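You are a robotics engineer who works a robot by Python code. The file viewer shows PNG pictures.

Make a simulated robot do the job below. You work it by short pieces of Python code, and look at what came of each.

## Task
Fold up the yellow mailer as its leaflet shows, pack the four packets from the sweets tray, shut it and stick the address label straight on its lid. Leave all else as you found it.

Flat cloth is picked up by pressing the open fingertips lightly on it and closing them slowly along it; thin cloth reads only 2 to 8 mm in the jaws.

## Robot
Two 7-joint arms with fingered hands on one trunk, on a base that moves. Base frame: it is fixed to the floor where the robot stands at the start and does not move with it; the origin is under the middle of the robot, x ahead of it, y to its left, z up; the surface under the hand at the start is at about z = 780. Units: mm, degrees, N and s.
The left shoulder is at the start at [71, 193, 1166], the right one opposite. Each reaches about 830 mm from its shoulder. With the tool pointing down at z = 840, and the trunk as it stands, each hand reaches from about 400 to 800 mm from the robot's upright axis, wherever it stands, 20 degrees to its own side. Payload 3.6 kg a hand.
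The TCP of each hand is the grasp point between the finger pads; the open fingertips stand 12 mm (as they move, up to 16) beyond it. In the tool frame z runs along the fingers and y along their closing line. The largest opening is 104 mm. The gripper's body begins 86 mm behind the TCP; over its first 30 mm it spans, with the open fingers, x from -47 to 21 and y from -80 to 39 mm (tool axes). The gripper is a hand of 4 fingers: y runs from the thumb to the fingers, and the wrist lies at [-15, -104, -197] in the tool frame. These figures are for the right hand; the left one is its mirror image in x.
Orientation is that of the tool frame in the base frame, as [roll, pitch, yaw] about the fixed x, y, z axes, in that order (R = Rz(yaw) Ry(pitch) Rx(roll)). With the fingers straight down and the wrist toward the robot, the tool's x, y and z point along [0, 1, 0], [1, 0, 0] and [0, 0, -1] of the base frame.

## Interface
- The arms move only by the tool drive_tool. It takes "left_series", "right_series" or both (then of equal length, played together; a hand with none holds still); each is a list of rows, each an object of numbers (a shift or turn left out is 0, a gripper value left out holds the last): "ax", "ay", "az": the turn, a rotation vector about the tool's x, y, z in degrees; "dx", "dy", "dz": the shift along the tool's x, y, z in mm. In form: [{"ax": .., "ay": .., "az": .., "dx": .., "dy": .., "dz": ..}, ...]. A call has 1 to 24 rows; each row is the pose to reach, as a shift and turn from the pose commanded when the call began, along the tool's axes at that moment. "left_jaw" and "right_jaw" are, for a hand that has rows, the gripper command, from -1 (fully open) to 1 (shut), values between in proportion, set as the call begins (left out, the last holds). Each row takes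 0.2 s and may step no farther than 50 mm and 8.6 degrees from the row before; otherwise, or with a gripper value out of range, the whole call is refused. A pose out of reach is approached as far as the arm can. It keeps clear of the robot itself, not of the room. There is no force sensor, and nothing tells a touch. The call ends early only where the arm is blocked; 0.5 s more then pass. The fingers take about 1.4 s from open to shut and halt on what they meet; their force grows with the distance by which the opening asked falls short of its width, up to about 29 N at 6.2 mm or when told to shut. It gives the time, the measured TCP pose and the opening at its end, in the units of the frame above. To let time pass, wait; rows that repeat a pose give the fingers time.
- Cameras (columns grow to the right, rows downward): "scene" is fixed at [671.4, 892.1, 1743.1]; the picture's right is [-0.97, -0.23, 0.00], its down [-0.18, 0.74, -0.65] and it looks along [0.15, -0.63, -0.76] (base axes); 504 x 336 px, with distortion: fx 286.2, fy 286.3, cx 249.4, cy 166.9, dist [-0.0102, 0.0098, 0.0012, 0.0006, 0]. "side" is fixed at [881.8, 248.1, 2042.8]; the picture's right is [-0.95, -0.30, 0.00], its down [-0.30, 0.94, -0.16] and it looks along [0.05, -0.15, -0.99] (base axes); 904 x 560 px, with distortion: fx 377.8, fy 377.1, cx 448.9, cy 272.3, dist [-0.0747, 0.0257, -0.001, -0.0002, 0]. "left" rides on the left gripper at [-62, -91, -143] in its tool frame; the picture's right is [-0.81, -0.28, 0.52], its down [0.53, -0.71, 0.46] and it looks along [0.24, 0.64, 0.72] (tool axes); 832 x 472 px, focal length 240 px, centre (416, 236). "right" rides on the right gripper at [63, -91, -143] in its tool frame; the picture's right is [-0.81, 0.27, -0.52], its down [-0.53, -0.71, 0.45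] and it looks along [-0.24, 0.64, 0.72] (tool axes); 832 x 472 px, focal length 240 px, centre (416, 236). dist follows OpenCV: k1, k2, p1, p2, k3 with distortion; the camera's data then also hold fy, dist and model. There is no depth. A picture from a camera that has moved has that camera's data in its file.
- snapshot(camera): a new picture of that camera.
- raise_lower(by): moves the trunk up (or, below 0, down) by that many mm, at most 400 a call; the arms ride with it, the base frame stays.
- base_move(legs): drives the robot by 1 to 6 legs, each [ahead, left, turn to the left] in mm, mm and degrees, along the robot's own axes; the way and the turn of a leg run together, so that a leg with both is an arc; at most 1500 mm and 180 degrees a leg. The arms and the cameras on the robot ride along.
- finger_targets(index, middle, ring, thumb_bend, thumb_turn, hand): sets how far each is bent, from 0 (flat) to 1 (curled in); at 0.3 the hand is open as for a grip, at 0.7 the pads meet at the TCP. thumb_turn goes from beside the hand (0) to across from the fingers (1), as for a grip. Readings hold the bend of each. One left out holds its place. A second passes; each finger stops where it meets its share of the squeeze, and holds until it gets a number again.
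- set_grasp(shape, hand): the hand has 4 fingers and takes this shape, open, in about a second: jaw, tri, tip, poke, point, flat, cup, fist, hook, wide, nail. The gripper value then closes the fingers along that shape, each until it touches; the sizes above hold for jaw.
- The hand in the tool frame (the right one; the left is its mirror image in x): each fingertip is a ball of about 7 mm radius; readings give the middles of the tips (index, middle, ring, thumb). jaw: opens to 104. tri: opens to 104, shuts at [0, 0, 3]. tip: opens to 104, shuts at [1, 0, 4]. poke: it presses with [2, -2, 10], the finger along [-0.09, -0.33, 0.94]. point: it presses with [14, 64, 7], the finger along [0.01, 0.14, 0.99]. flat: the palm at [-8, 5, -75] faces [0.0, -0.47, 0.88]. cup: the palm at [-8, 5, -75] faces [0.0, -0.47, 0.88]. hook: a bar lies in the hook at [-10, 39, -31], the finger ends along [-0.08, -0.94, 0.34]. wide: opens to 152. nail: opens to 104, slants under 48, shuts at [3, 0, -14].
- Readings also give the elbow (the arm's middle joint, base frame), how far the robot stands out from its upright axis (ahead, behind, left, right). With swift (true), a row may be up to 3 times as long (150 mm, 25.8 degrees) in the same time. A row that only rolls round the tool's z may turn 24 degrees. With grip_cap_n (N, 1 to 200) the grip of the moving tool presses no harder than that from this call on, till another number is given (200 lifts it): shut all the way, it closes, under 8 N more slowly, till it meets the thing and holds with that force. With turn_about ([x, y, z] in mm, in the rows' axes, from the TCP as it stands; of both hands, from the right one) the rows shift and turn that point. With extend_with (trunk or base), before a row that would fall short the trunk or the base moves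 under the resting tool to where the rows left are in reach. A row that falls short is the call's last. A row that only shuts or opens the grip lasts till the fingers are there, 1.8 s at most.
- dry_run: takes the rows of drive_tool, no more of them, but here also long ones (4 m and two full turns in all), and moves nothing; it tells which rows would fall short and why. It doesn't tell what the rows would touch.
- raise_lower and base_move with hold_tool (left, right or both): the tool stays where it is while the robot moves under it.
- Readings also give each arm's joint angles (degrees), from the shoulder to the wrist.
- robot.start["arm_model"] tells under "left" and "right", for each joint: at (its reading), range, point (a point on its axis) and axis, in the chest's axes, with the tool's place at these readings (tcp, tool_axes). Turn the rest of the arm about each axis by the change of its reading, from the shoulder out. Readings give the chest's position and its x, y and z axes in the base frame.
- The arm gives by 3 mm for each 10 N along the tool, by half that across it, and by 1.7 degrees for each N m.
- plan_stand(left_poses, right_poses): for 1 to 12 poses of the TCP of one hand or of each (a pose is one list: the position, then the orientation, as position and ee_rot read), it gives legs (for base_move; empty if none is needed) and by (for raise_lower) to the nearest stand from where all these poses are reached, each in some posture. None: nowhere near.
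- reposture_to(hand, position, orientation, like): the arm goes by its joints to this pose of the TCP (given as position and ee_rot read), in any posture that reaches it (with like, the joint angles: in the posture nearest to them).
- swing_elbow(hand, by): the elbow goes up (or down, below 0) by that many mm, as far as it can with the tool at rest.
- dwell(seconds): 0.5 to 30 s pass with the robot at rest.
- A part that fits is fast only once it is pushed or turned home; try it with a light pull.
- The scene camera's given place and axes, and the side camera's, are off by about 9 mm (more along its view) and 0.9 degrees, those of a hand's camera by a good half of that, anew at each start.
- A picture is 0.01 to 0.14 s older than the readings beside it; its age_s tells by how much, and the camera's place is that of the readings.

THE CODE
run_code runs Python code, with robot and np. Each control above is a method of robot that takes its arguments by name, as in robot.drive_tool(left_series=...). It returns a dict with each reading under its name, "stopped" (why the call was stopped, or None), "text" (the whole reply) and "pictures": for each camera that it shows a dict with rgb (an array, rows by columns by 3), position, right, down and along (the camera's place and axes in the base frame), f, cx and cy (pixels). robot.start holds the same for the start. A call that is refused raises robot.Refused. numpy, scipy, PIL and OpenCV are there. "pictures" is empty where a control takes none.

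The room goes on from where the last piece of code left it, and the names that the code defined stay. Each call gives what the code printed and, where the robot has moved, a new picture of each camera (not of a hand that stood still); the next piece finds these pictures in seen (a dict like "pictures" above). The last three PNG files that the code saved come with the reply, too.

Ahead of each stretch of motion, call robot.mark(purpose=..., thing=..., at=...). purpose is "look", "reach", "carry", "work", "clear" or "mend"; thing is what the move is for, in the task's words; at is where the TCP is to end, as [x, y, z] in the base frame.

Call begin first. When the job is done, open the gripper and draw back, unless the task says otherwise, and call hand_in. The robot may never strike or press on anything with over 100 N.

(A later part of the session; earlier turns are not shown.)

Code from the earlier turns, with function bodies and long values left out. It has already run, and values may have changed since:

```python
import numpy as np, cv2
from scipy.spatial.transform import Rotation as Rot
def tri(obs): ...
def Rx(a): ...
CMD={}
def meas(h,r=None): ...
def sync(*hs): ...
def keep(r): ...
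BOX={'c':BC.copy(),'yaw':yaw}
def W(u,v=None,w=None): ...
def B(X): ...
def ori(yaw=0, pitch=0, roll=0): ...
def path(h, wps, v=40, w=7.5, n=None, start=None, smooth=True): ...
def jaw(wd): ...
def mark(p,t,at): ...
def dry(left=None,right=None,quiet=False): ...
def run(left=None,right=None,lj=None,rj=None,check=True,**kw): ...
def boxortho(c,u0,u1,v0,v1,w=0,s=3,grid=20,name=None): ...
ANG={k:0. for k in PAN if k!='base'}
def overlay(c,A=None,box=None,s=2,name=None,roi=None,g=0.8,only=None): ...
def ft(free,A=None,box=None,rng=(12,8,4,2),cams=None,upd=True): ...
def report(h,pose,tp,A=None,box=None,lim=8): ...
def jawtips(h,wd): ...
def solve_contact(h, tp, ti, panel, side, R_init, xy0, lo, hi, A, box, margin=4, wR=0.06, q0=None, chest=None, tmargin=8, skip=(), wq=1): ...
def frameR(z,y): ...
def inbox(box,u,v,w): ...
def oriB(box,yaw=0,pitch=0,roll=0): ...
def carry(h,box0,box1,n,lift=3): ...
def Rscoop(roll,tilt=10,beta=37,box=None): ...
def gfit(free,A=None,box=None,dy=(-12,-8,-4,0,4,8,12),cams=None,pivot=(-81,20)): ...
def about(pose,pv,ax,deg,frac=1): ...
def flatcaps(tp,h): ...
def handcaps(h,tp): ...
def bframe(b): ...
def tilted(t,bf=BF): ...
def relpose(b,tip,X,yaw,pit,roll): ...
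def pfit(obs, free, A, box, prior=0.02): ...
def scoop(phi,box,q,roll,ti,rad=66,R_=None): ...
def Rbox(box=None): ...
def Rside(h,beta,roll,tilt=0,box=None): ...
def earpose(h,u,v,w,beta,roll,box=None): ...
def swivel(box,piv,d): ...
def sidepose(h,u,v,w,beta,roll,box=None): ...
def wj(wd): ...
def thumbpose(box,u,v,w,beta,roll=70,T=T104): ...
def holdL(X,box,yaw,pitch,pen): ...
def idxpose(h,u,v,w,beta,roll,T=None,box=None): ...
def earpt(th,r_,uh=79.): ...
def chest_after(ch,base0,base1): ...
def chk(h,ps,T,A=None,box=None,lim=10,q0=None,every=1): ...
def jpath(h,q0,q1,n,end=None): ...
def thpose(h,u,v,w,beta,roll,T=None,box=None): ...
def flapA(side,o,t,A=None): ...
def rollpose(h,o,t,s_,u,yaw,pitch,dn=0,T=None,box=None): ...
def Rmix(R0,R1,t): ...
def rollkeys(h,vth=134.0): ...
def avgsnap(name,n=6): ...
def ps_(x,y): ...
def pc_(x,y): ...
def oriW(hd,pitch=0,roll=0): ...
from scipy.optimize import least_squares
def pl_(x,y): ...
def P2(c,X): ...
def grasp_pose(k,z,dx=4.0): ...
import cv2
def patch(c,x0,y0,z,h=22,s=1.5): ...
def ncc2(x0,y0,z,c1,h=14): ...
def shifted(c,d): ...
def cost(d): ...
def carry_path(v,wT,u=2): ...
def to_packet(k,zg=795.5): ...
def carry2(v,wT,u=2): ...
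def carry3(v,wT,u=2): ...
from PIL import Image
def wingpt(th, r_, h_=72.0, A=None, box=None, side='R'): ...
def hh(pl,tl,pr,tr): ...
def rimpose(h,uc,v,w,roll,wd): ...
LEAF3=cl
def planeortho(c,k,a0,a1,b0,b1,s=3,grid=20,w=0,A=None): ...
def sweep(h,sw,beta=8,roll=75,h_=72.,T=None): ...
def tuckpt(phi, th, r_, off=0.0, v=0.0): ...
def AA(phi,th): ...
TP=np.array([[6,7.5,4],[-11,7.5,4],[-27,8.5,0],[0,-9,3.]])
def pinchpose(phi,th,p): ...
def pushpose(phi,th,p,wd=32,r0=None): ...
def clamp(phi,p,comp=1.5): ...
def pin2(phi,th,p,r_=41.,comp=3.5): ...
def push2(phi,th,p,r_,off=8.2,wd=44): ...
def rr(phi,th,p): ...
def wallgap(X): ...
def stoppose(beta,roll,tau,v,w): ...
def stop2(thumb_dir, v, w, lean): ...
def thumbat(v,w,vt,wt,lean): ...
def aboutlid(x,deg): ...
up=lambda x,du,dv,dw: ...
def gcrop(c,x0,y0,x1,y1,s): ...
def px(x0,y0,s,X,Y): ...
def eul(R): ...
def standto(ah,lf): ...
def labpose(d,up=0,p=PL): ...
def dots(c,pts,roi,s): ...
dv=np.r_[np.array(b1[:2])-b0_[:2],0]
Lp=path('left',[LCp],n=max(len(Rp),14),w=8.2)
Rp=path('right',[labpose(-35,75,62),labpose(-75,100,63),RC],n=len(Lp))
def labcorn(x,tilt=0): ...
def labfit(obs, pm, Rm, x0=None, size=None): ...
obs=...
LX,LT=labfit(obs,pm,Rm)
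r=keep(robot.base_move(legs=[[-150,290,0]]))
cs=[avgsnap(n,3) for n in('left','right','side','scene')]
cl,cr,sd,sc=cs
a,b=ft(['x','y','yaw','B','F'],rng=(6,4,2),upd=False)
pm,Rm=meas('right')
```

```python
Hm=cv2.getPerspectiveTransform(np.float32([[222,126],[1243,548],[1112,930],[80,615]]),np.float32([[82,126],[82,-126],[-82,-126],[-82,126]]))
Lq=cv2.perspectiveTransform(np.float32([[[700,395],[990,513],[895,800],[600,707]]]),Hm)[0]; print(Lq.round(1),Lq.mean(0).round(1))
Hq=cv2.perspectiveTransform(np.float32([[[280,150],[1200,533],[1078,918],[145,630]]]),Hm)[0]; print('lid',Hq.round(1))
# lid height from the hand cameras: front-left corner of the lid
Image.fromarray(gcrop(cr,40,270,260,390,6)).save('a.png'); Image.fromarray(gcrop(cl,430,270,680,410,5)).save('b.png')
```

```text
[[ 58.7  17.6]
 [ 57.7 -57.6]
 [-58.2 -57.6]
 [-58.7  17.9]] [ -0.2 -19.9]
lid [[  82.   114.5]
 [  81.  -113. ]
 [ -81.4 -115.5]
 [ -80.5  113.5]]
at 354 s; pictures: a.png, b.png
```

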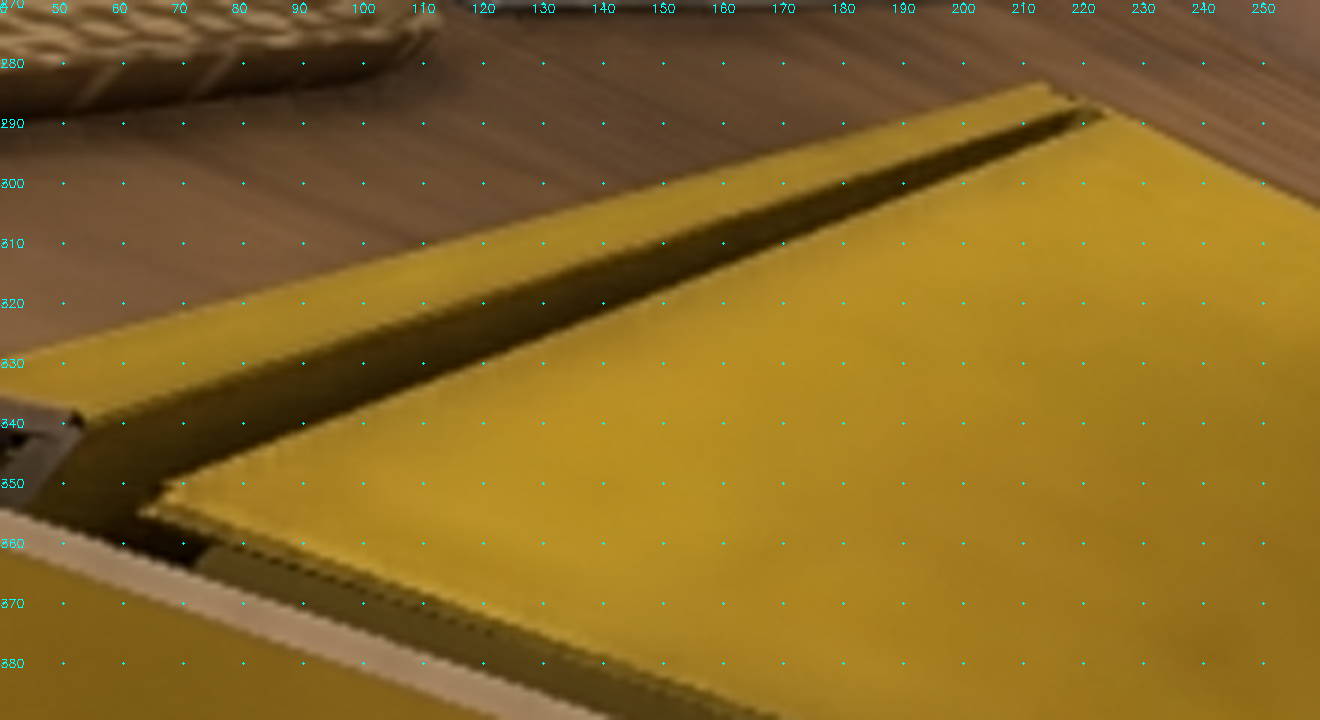

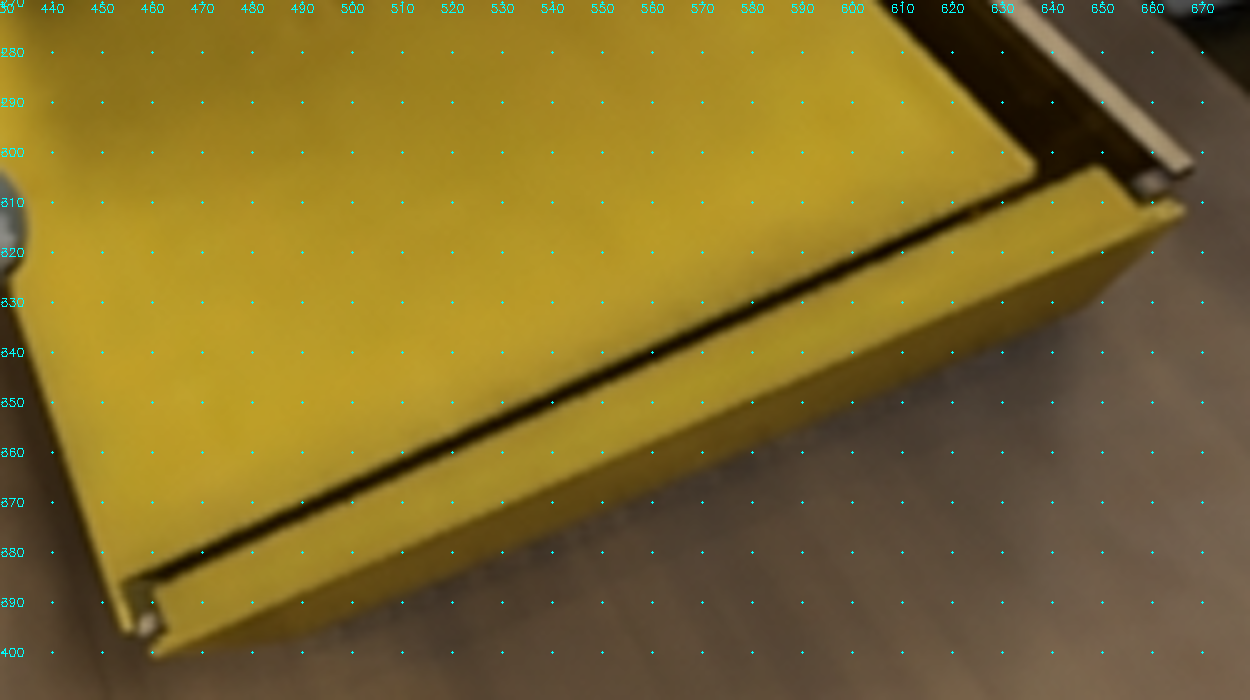

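```python
for nm,o in (('FL',[(cr,*px(40,270,6,140,507)),(cl,*px(430,270,5,1037,168))]),('BL',[(cr,*px(40,270,6,1110,112)),(cl,*px(430,270,5,118,580))])):
    X=tri(o); X=np.array(X[0] if isinstance(X,tuple) else X); print(nm,B(X).round(1),[np.round(np.array(P2(c,X))-[u,v],1).tolist() for c,u,v in o])
Ql=Rot.from_rotvec(LX[3:6]).as_matrix(); LL=115.5
PINCH=np.array([0,-0.5,2.5]); sp=LL-(Ql.T@(PINCH-LX[:3]))[2]; print('pinch to far edge',sp)
UF=8+LL/2; VL=-19.5; WF=83.2
def lay(tilt,lag,dz=0.):
    # far edge at its place on the lid (dz above it); the label slopes up by tilt; the hand is turned by lag from its hold
    Rl_=ori(0,90-tilt); R_=Rl_@Rx(lag)@Ql.T
    P_=W(UF,VL,WF+dz)-Rl_[:,2]*sp
    return (P_-R_@PINCH,R_)
for t,lg,dz in [(28,0,25),(22,0,8),(22,0,0),(19,6,0),(16,14,0),(13,22,0),(11,28,0),(10,32,0)]:
    x=lay(t,lg,dz); Rb_=Rbox().T@x[1]
    print((t,lg,dz),B(x[0]).round(1),'pitch',np.degrees(np.arctan2(Rb_[0,2],-Rb_[2,2])).round(),report('right',x,TP,lim=12))
print(B(lay(22,0,0)[0]+LT@lay(22,0,0)[1].T).round(1))
```

```text
FL [-73.4 114.7  75.8] [[1.3, 0.2], [0.6, 0.3]]
BL [ 85.4 115.3  81.5] [[0.8, 0.1], [0.5, 0.7]]
pinch to far edge 100.20929660156102
(28, 0, 25) [-24.8 -19.5 156.7] pitch 66.0 
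(22, 0, 8) [-29.4 -19.5 130. ] pitch 72.0 
(22, 0, 0) [-29.4 -19.5 122. ] pitch 72.0 th-F:9 th-lid:12 th-tuck:12
(19, 6, 0) [-31.1 -19.5 117.2] pitch 69.0 th-F:7 th-lid:9 th-tuck:10
(16, 14, 0) [-32.6 -19.5 112.4] pitch 64.0 th-F:7 th-lid:6 th-tuck:8
(13, 22, 0) [-33.8 -19.5 107.5] pitch 59.0 th-F:7 th-lid:3 th-tuck:6
(11, 28, 0) [-34.4 -19.5 104.2] pitch 55.0 th-F:6 th-lid:2 th-tuck:5
(10, 32, 0) [-34.6 -19.5 102.5] pitch 52.0 th-F:7 th-lid:1 th-tuck:4
[[ 65.1  18.9  83.3]
 [ 65.1 -58.2  83.3]
 [-41.4 -58.2 126.3]
 [-41.4  18.9 126.3]]
at 354 s; pictures: none, as the robot has not moved
```

```python
WF=81.5; UF=7+LL/2
Rp=path('right',[lay(26,0,22),lay(22,0,5)],n=6)
Lp=path('left',[(W(54,22,140),ori(-90))],n=6)
print([round(hh(a_,jawtips('left',36),b_,TP)) for a_,b_ in zip(Lp,Rp)])
S_,Rr,N_=handcaps('left',jawtips('left',36))
gridl=np.array([LT[3]+(LT[2]-LT[3])*a_+(LT[0]-LT[3])*b_ for a_ in np.linspace(0,1,9) for b_ in np.linspace(0,1,13)])
print([round((np.linalg.norm((b_[0]+gridl@b_[1].T)[:,None]-(a_[0]+S_@a_[1].T)[None],axis=2)-Rr).min()) for a_,b_ in zip(Lp,Rp)])
mark('carry','address label',lay(10,30)[0])
r=run(Lp,Rp)
cs=[avgsnap(n,3) for n in('left','right','side','scene')]; cl,cr,sd,sc=cs
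pm,Rm=meas('right'); print(B(pm+LT@Rm.T).round(1))
Image.fromarray(dots(cr,pm+LT@Rm.T,(300,210,480,360),6)).save('a.png')
boxortho(cl,-100,100,-135,135,81,4,20,'b.png')
Image.fromarray(dots(cl,pm+LT@Rm.T,(380,130,620,330),5)).save('c.png')
```

```text
[73, 66, 59, 55, 57, 58]
[29, 27, 27, 27, 31, 33]
[[ 64.5  17.3  86.9]
 [ 64.4 -59.8  87. ]
 [-41.9 -59.7 130.4]
 [-41.9  17.4 130.3]]
at 355 s; pictures: scene, right, left, side, a.png, b.png, c.png
```

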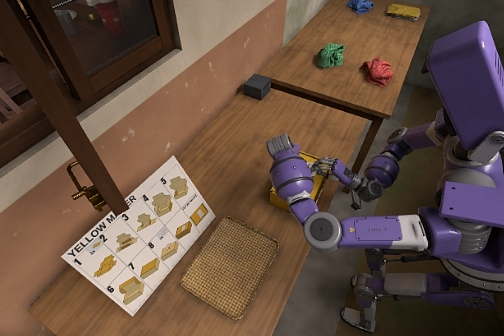

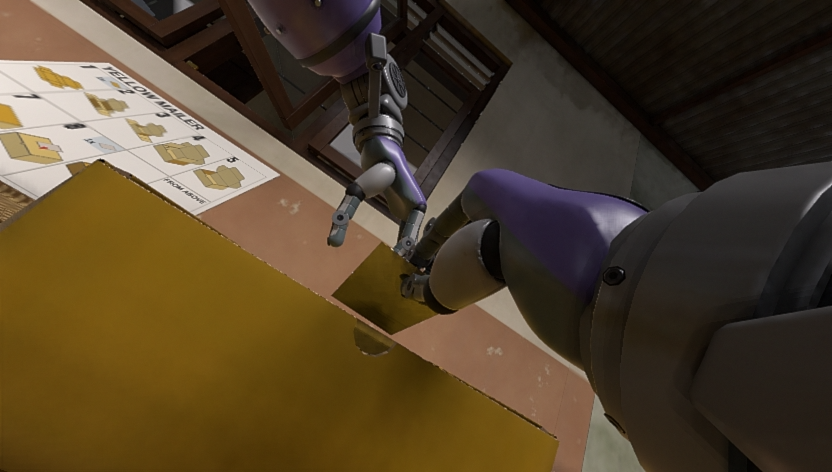

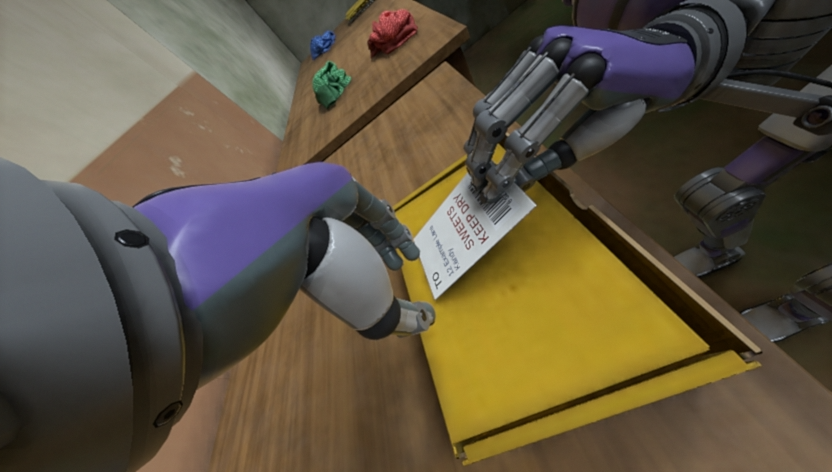

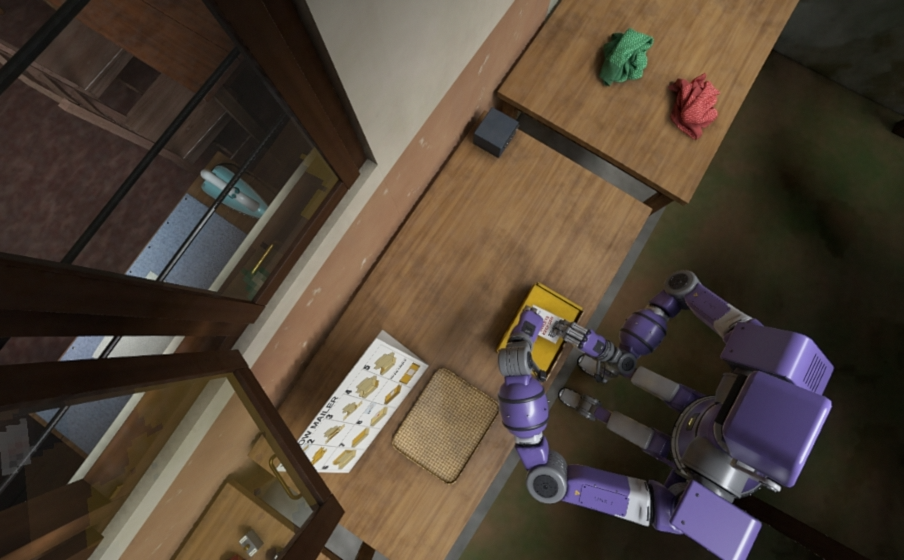

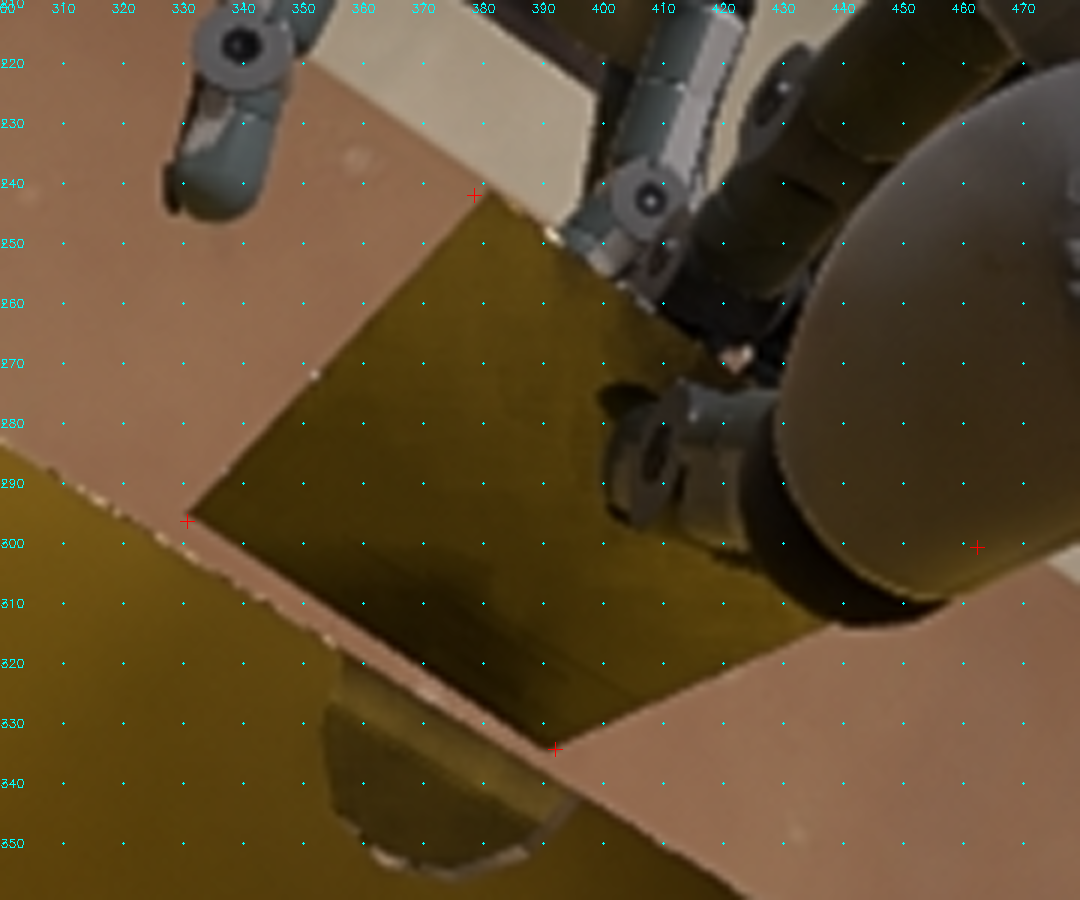

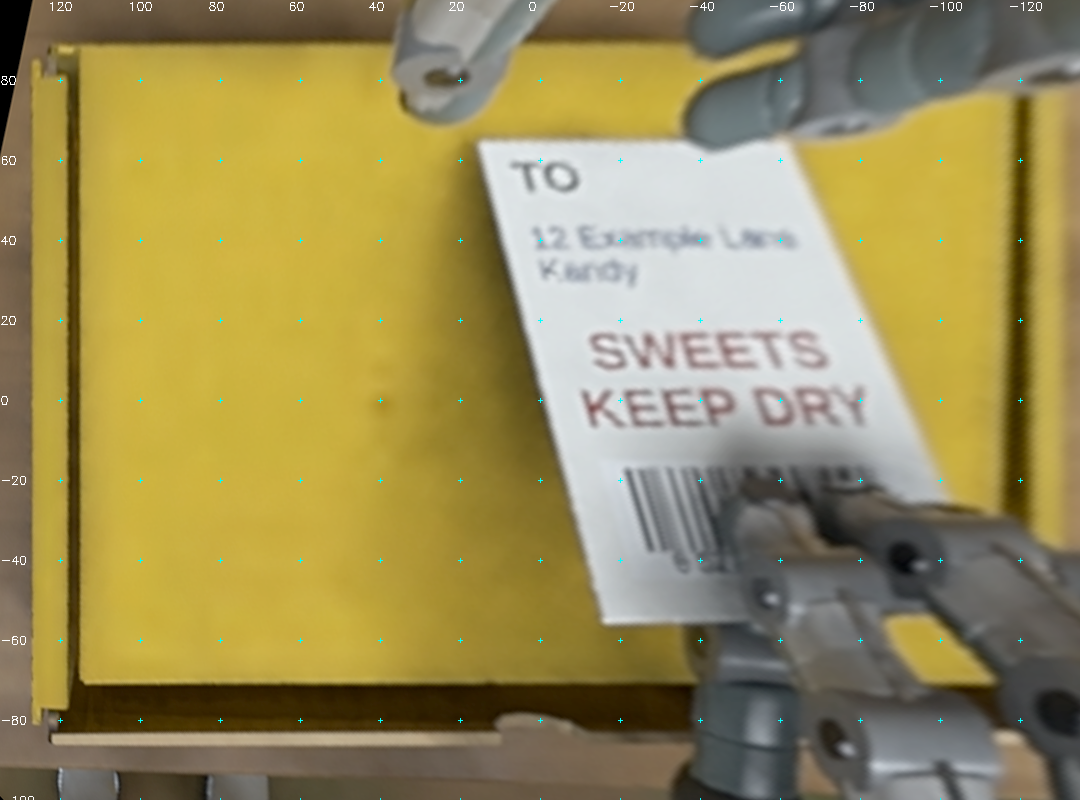

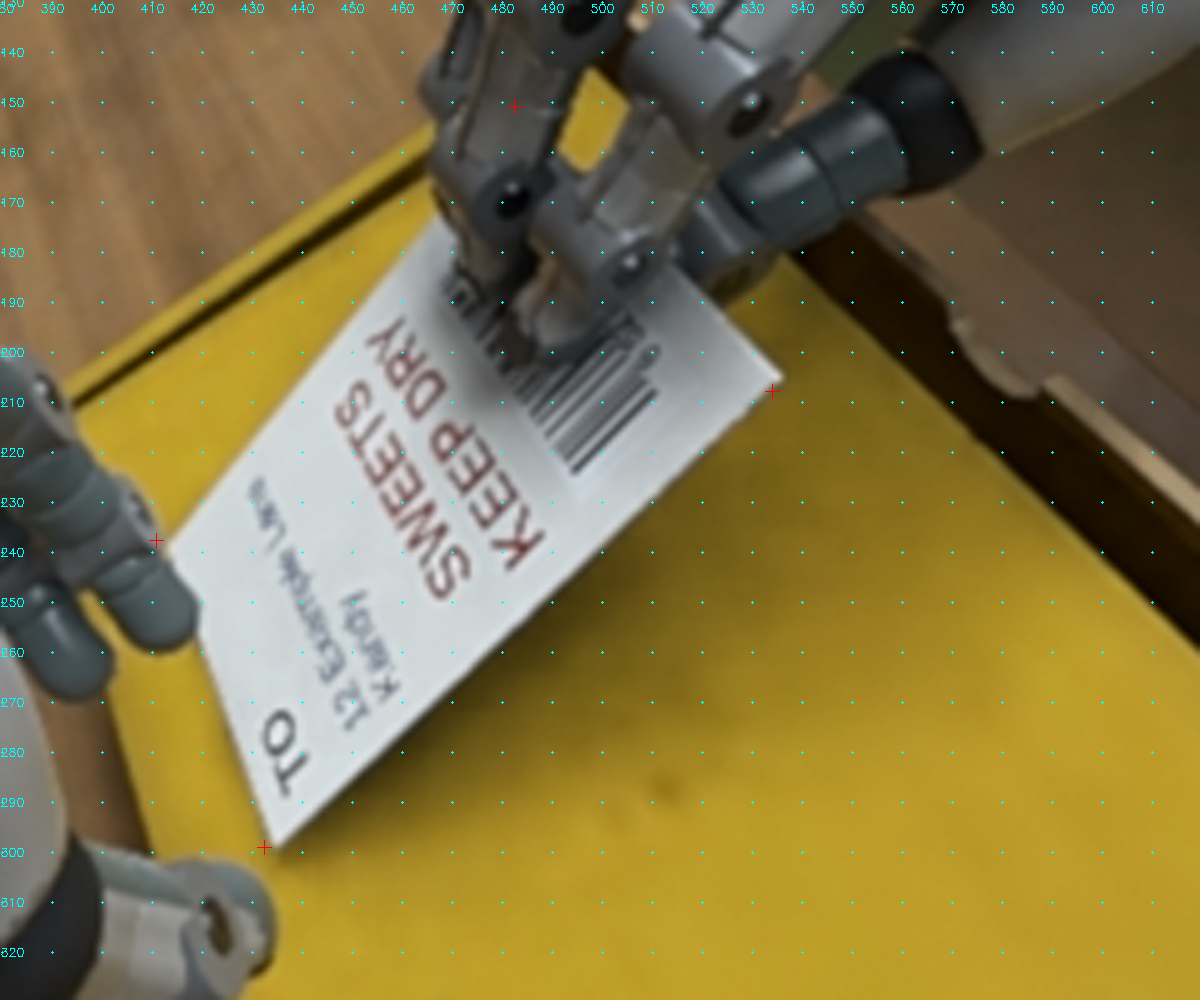

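```python
UF=8.3+LL/2; VL=-19.0
Rp=[lay(*x) for x in [(22,0,1.5),(20.5,3,0),(18,9,0),(15.5,15,0),(13,22,0),(11,28,0),(10,31,0)]]
Lp=path('left',[(W(53,-5,125),ori(-90)),(W(53,-19,106),ori(-90))],n=7)
print([round(hh(a_,jawtips('left',36),b_,TP)) for a_,b_ in zip(Lp,Rp)])
r=run(Lp,Rp)
cs=[avgsnap(n,3) for n in('left','right','side','scene')]; cl,cr,sd,sc=cs
pm,Rm=meas('right'); print(B(pm).round(1),B(Rp[-1][0]).round(1),r['right_gripper_width'],r['right_fingertips'])
boxortho(cl,-100,100,-135,135,81,4,20,'b.png')
Image.fromarray(gcrop(cr,290,200,480,360,6)).save('a.png')
Image.fromarray(gcrop(cl,380,130,640,350,5)).save('c.png')
```

```text
[57, 57, 58, 58, 58, 59, 58]
[-34.7 -19.8 101.7] [-34.3 -19.  100.8] 0.3 [[5.7, 4.7, 2.8], [-10.5, 4.7, 3.1], [-27.1, 0.7, -0.8], [0.3, -7.2, 2.9]]
at 357 s; pictures: scene, right, left, side, b.png, a.png, c.png
```

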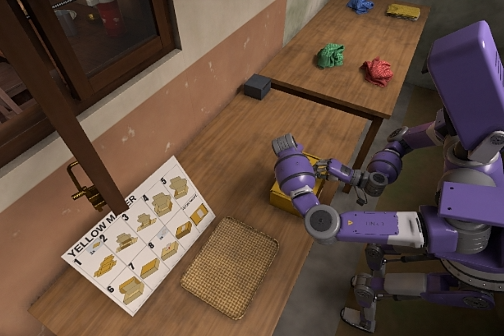

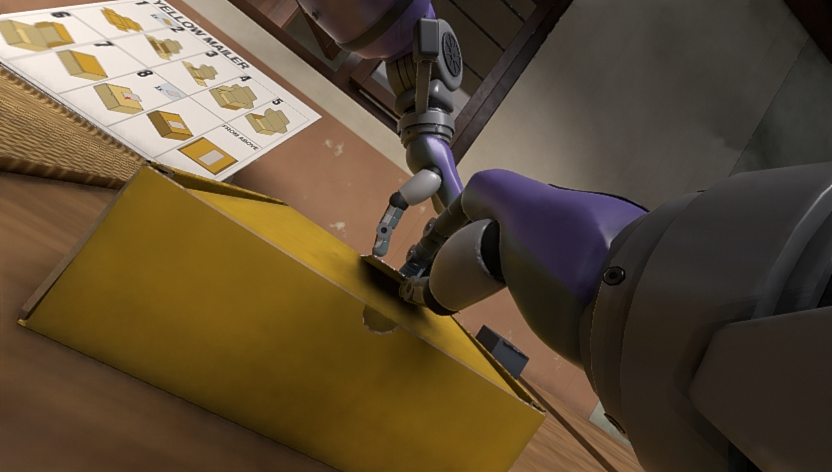

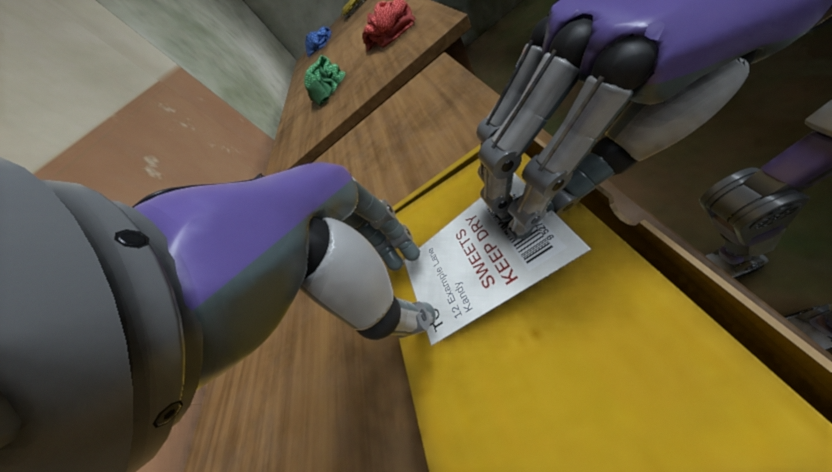

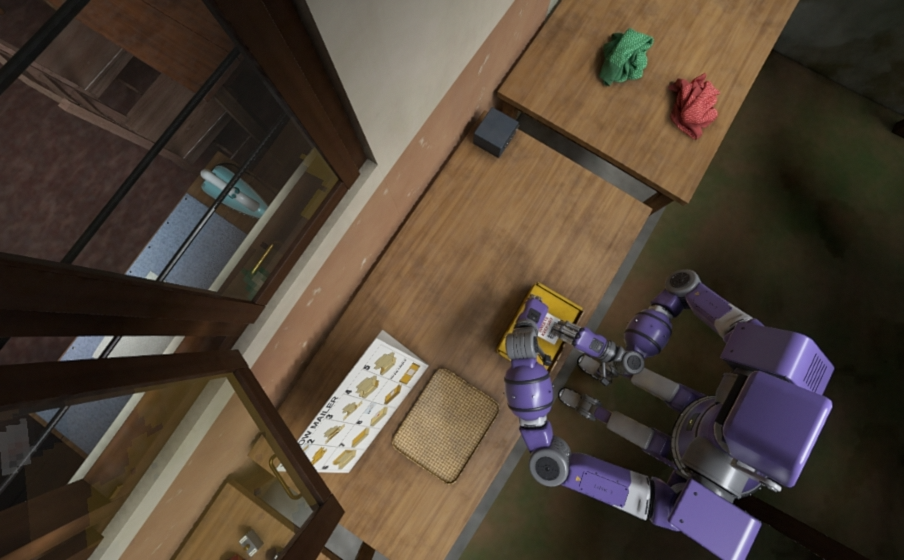

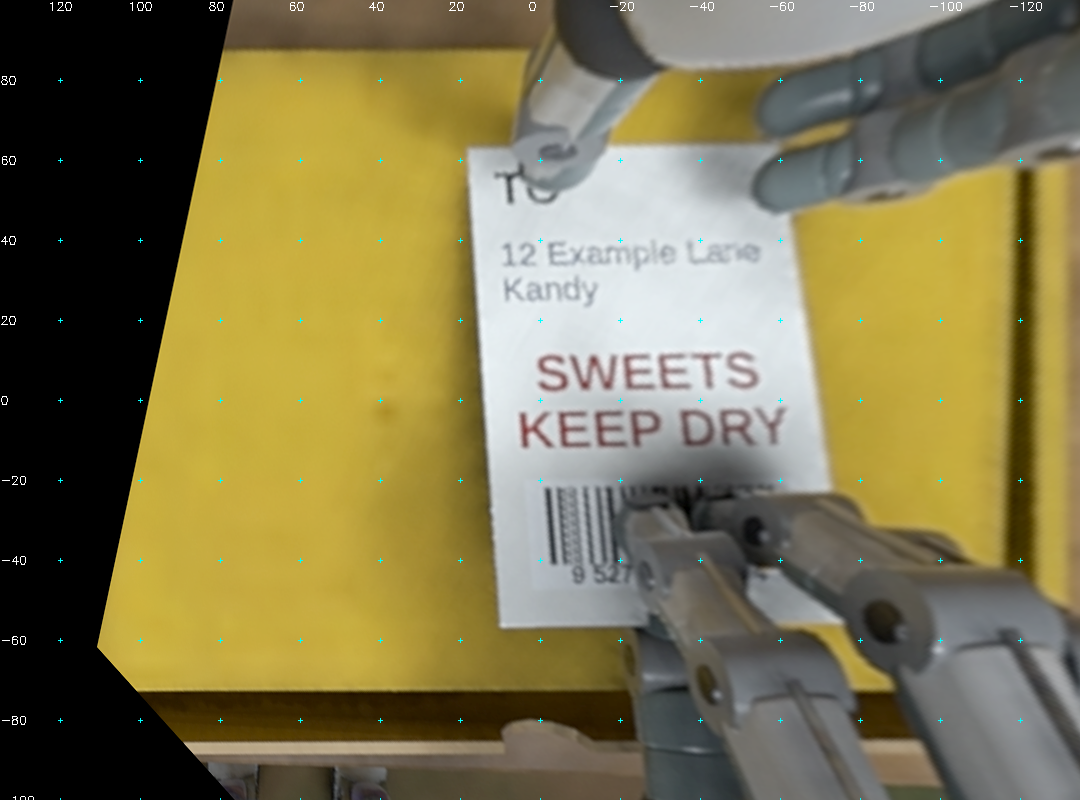

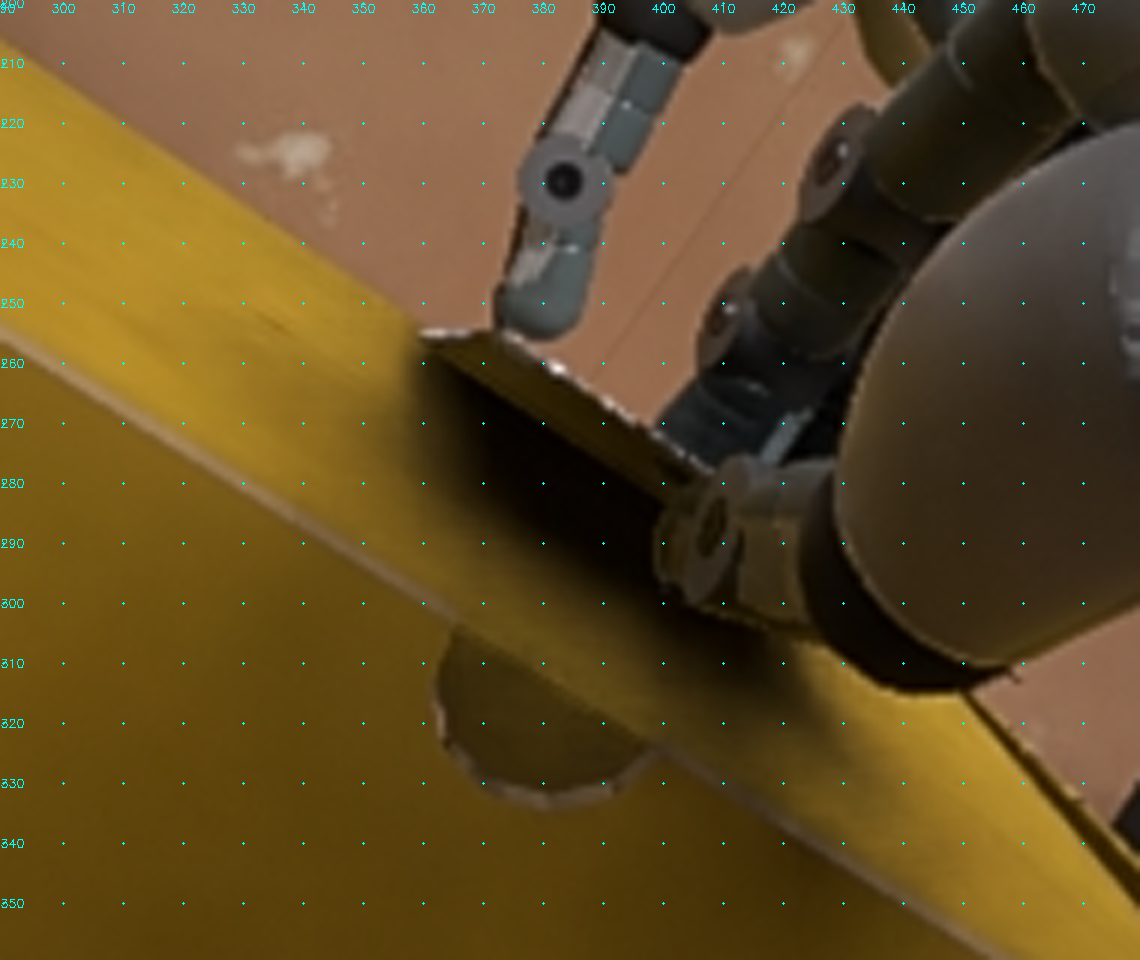

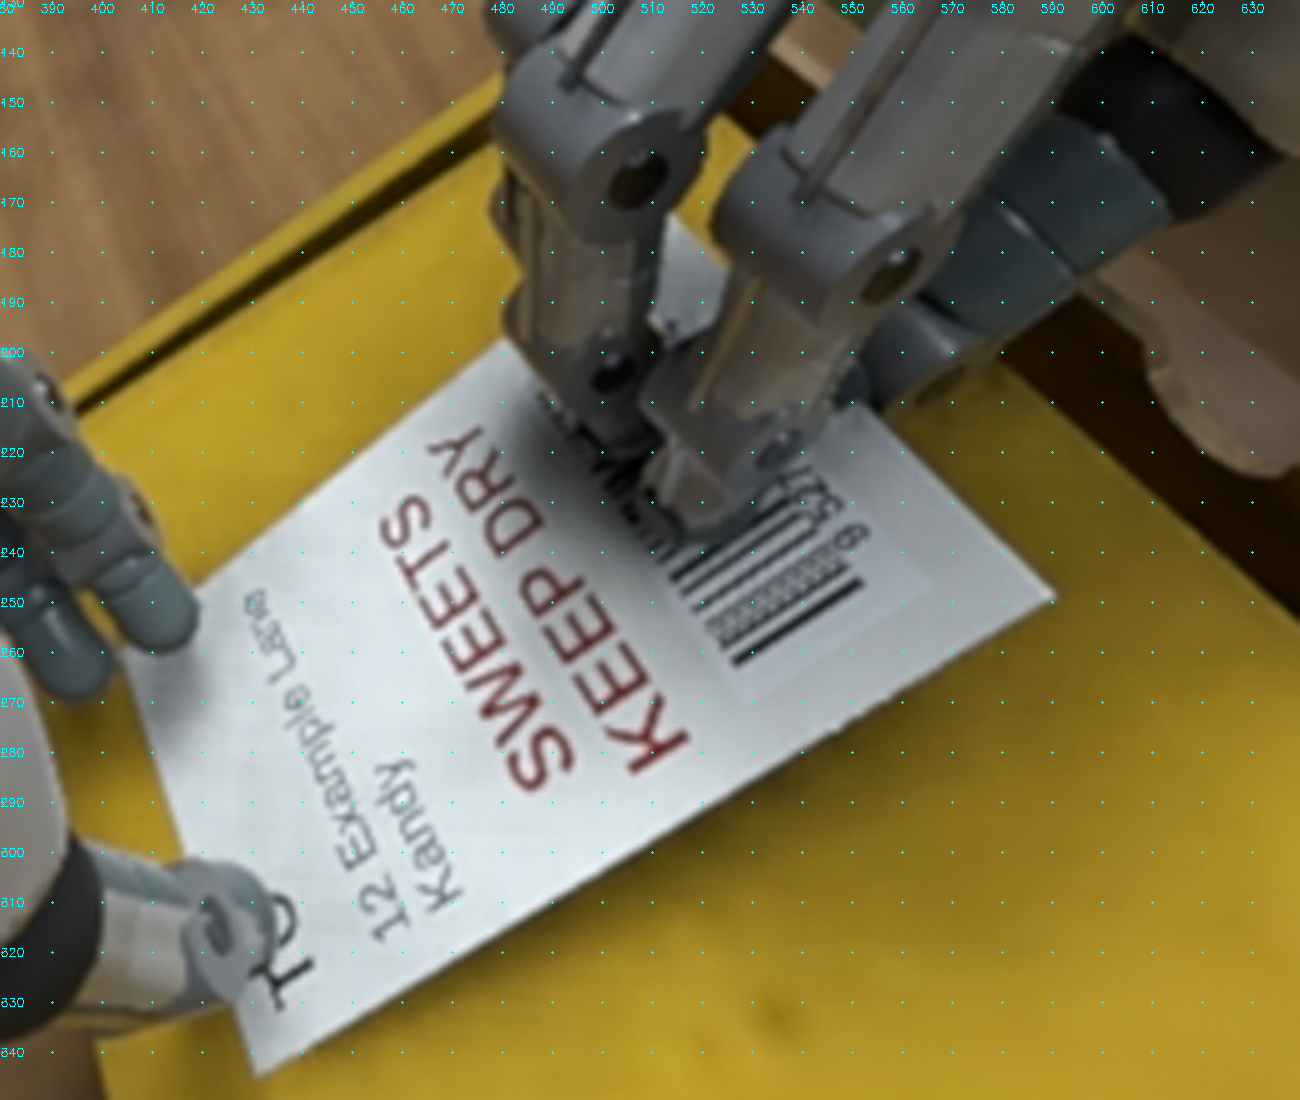

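```python
mark('work','address label (press it on)',W(51,-19.5,88.5))
r=run([(W(52,-19.5,99),ori(-90)),(W(51,-19.5,94.5),ori(-90)),(W(51,-19.5,91.5),ori(-90))],None)
pl,Rl=meas('left'); print('L',B(pl).round(1),r['left_fingertips'])
pR,RR=CMD['right']; b0=B(pR)
Rp=[(W(b0+[0,0,0.5]),RR),(W(b0+[-2,0,2]),RR),(W(b0+[-8,0,2.5]),RR),(W(b0+[-16,0,3]),RR),(W(b0+[-24,0,4]),RR),(W(b0+[-31,0,8]),RR),(W(b0+[-35,0,14]),RR)]
Lp=[(W(51,-19.5,w_),ori(-90)) for w_ in (91.5,91,90.5,90,89,88.5,88)]
for x in Rp: print(report('right',x,jawtips('right',12),{'lid':96.5},lim=8),end=' | ')
mark('clear','address label (right hand lets go, left presses it on)',Rp[-1][0])
r=run(Lp,Rp,rj=wj(12))
pl,Rl=meas('left'); print('L',B(pl).round(1),r['left_fingertips'],'R',r['right_gripper_width'])
cs=[avgsnap(n,3) for n in('left','right','side','scene')]; cl,cr,sd,sc=cs
boxortho(cl,-100,100,-135,135,80,4,20,'b.png')
Image.fromarray(gcrop(cr,270,200,500,380,5)).save('a.png')
```

```text
L [ 51.  -20.8  97.9] [[-6.8, 23.7, 3.5], [10.3, 25.4, 4.2], [27.1, 25.3, 0.8], [0.2, -25.7, 3.7]]
th-F:4 th-lid:1 th-tuck:4 | th-F:4 th-lid:3 th-tuck:6 | th-F:3 th-lid:4 th-tuck:4 | th-F:1 th-lid:5 th-tuck:5 | th-F:-0 th-lid:6 th-tuck:6 | th-F:4 |  | L [ 51.9 -22.3  94. ] [[-5.8, 25.9, 4.0], [10.3, 25.4, 4.2], [27.1, 25.3, 0.8], [0.3, -27.2, 2.7]] R 10.3
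at 361 s; pictures: scene, right, left, side, b.png, a.png
```

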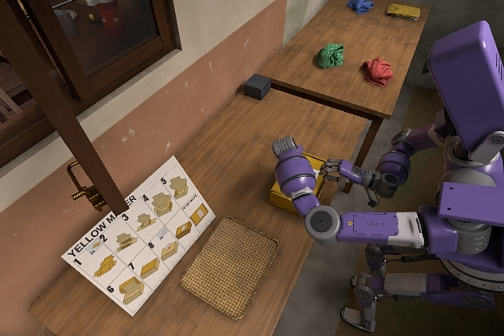

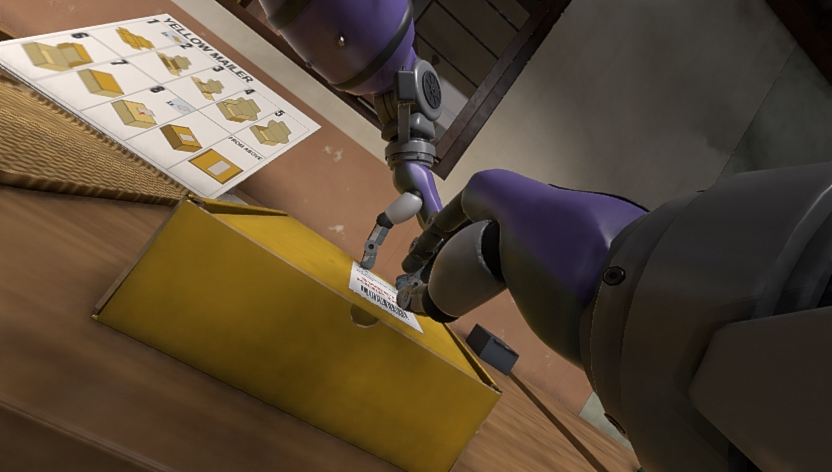

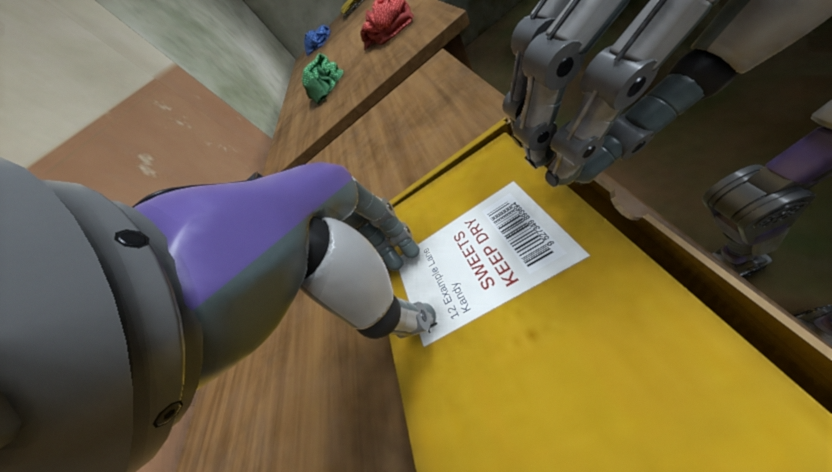

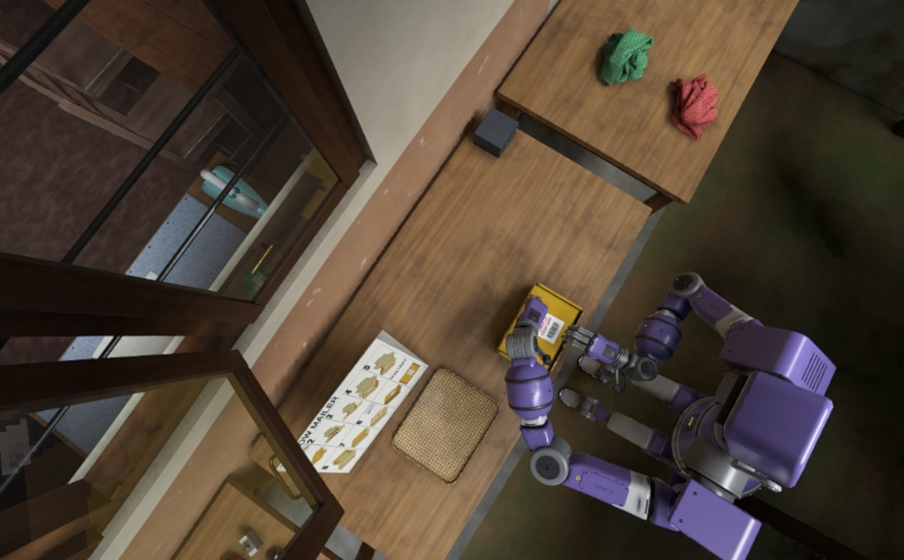

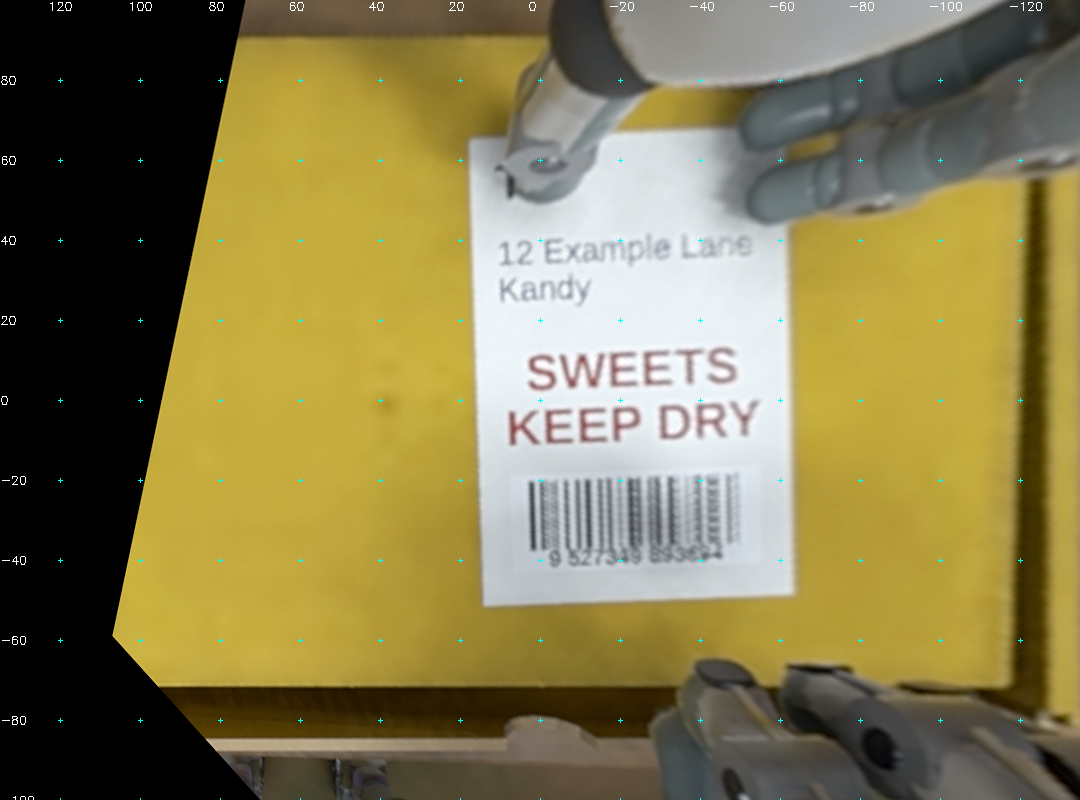

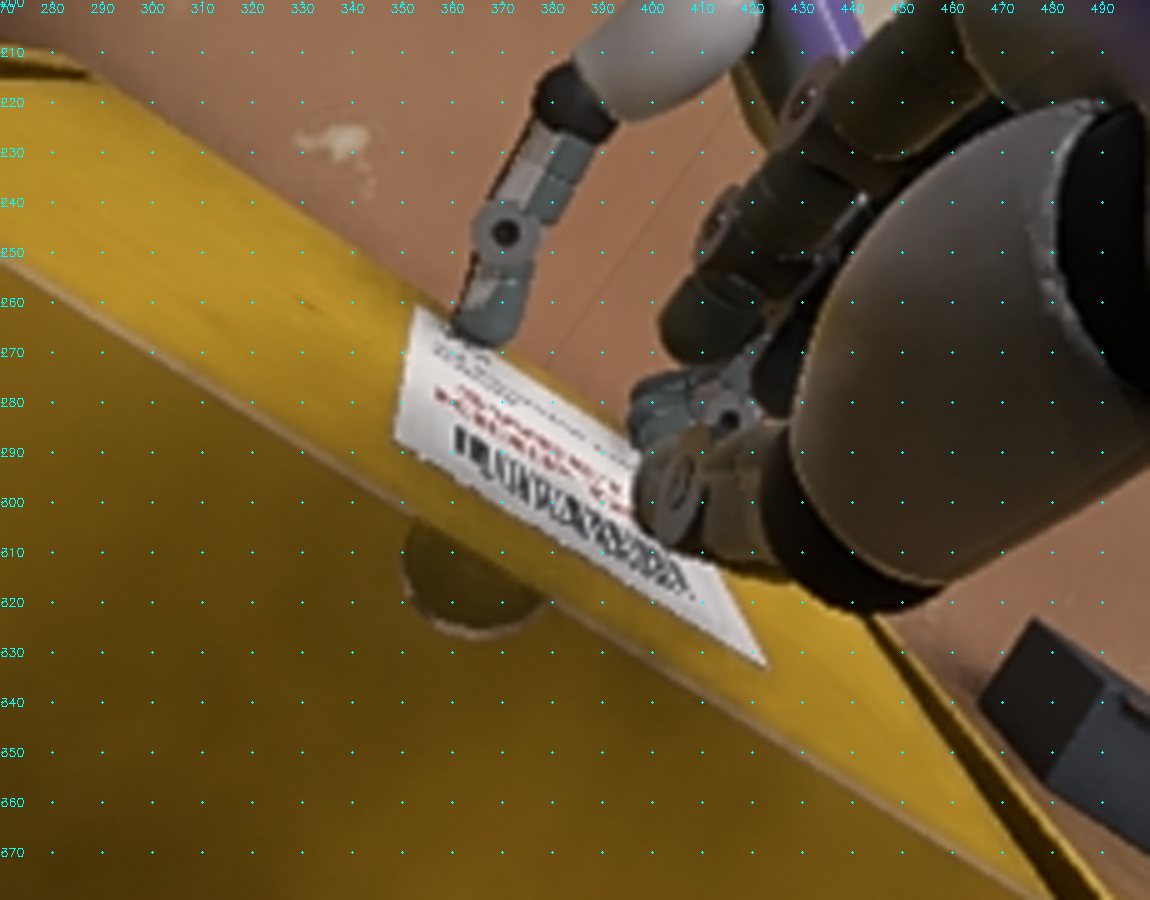

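```python
def Lq_(u,w,yaw=-90,v=-22.): return (W(u,v,w),ori(yaw))
Lp=[Lq_(51,93,v=-20.5),Lq_(48,101,v=-21),Lq_(25,106),Lq_(-5,106),Lq_(-28,103),Lq_(-33,97),Lq_(-33,91),Lq_(-33,87.5),Lq_(-33,86),Lq_(-33,86)]
Rp=path('right',[(W(-92,-35,135),ori(0,50)),(W(-100,-120,165),ori(0,48,12)),(W(-70,-230,185),ori(0,45,20))],n=10)
print([round(hh(a_,jawtips('left',36),b_,jawtips('right',80))) for a_,b_ in zip(Lp,Rp)],[report('right',x,jawtips('right',min(100,12+16*(i+1))),{'lid':96.5},lim=10) for i,x in enumerate(Rp)])
dry(Lp,Rp)
```

```text
[71, 81, 62, 48, 58, 82, 108, 126, 146, 156] ['', '', '', '', '', '', '', '', '', '']
right hand would fall short: row 4, 5, 6, 7, 8, 9, 10 (row 4: joint 4 at its end (1 is at the shoulder); short by 27.0 mm and 4.0 degrees; the last pose is in reach with the trunk moved by 50.0 mm; with extend_with the robot looks for a place from which the rows are in reach)
left fingertips at the last pose, as now bent (base frame): [[575.0, 124.0, 864.0], [592.0, 121.0, 864.0], [607.0, 117.0, 867.0], [594.0, 175.0, 865.0]]
right fingertips at the last pose, as now bent (base frame): [[514.0, -45.0, 975.0], [510.0, -60.0, 969.0], [503.0, -75.0, 967.0], [495.0, -39.0, 956.0]]
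at 361 s; pictures: scene, side
```

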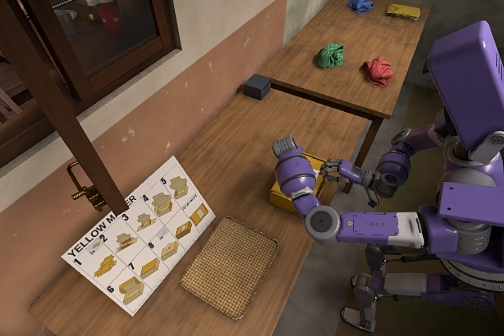

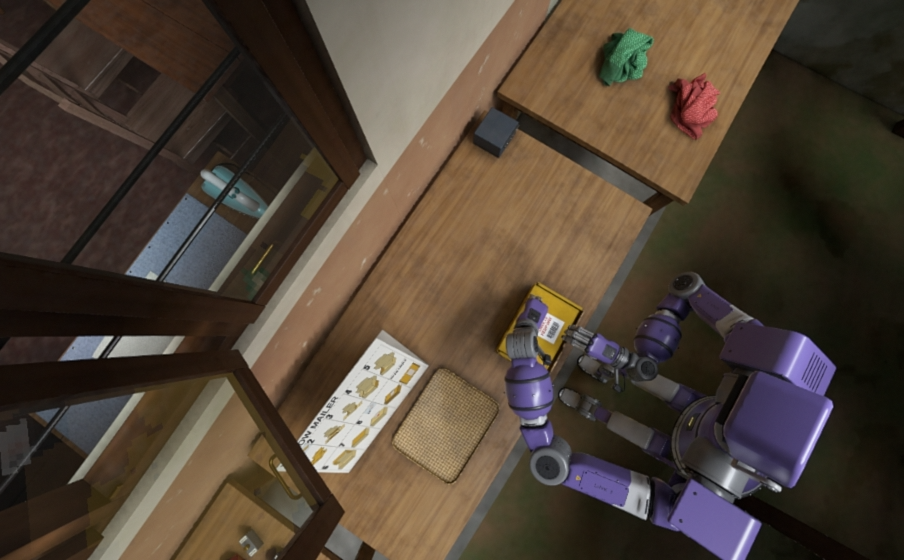

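```python
Rp=path('right',[(W(-76,-45,140),ori(0,57)),(W(-52,-125,160),ori(0,60)),(W(5,-235,172),ori(0,58))],n=10)
rep=[report('right',x,jawtips('right',min(80,12+22*(i+1))),{'lid':96.5},lim=8) for i,x in enumerate(Rp)]
hd=[round(hh(a_,jawtips('left',36),b_,jawtips('right',80))) for a_,b_ in zip(Lp,Rp)]
print(hd,rep); ok,t=dry(Lp,Rp)
if ok and min(hd)>20 and not any(rep[1:]):
    mark('work','address label (press it on)',Lp[-1][0])
    r=run(Lp,Rp,rj=wj(80))
    pl,Rl=meas('left'); print('L',B(pl).round(1),r['left_fingertips'],'R',r['right_gripper_width'])
    cs=[avgsnap(n,3) for n in('left','right','side','scene')]; cl,cr,sd,sc=cs
    boxortho(cl,-100,100,-135,135,80,4,20,'b.png')
```

```text
[66, 67, 42, 33, 56, 75, 97, 120, 142, 154] ['', '', '', '', '', '', '', '', '', '']
every row is in reach
left fingertips at the last pose, as now bent (base frame): [[575.0, 124.0, 864.0], [592.0, 121.0, 864.0], [607.0, 117.0, 867.0], [594.0, 175.0, 865.0]]
right fingertips at the last pose, as now bent (base frame): [[584.0, -65.0, 963.0], [580.0, -81.0, 963.0], [573.0, -96.0, 965.0], [568.0, -67.0, 941.0]]
L [-33.6 -23.   92.5] [[-5.8, 24.9, 3.3], [10.3, 25.4, 4.2], [27.1, 25.3, 0.8], [0.2, -25.6, 2.5]] R 82.0
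at 363 s; pictures: scene, right, left, side, b.png
```

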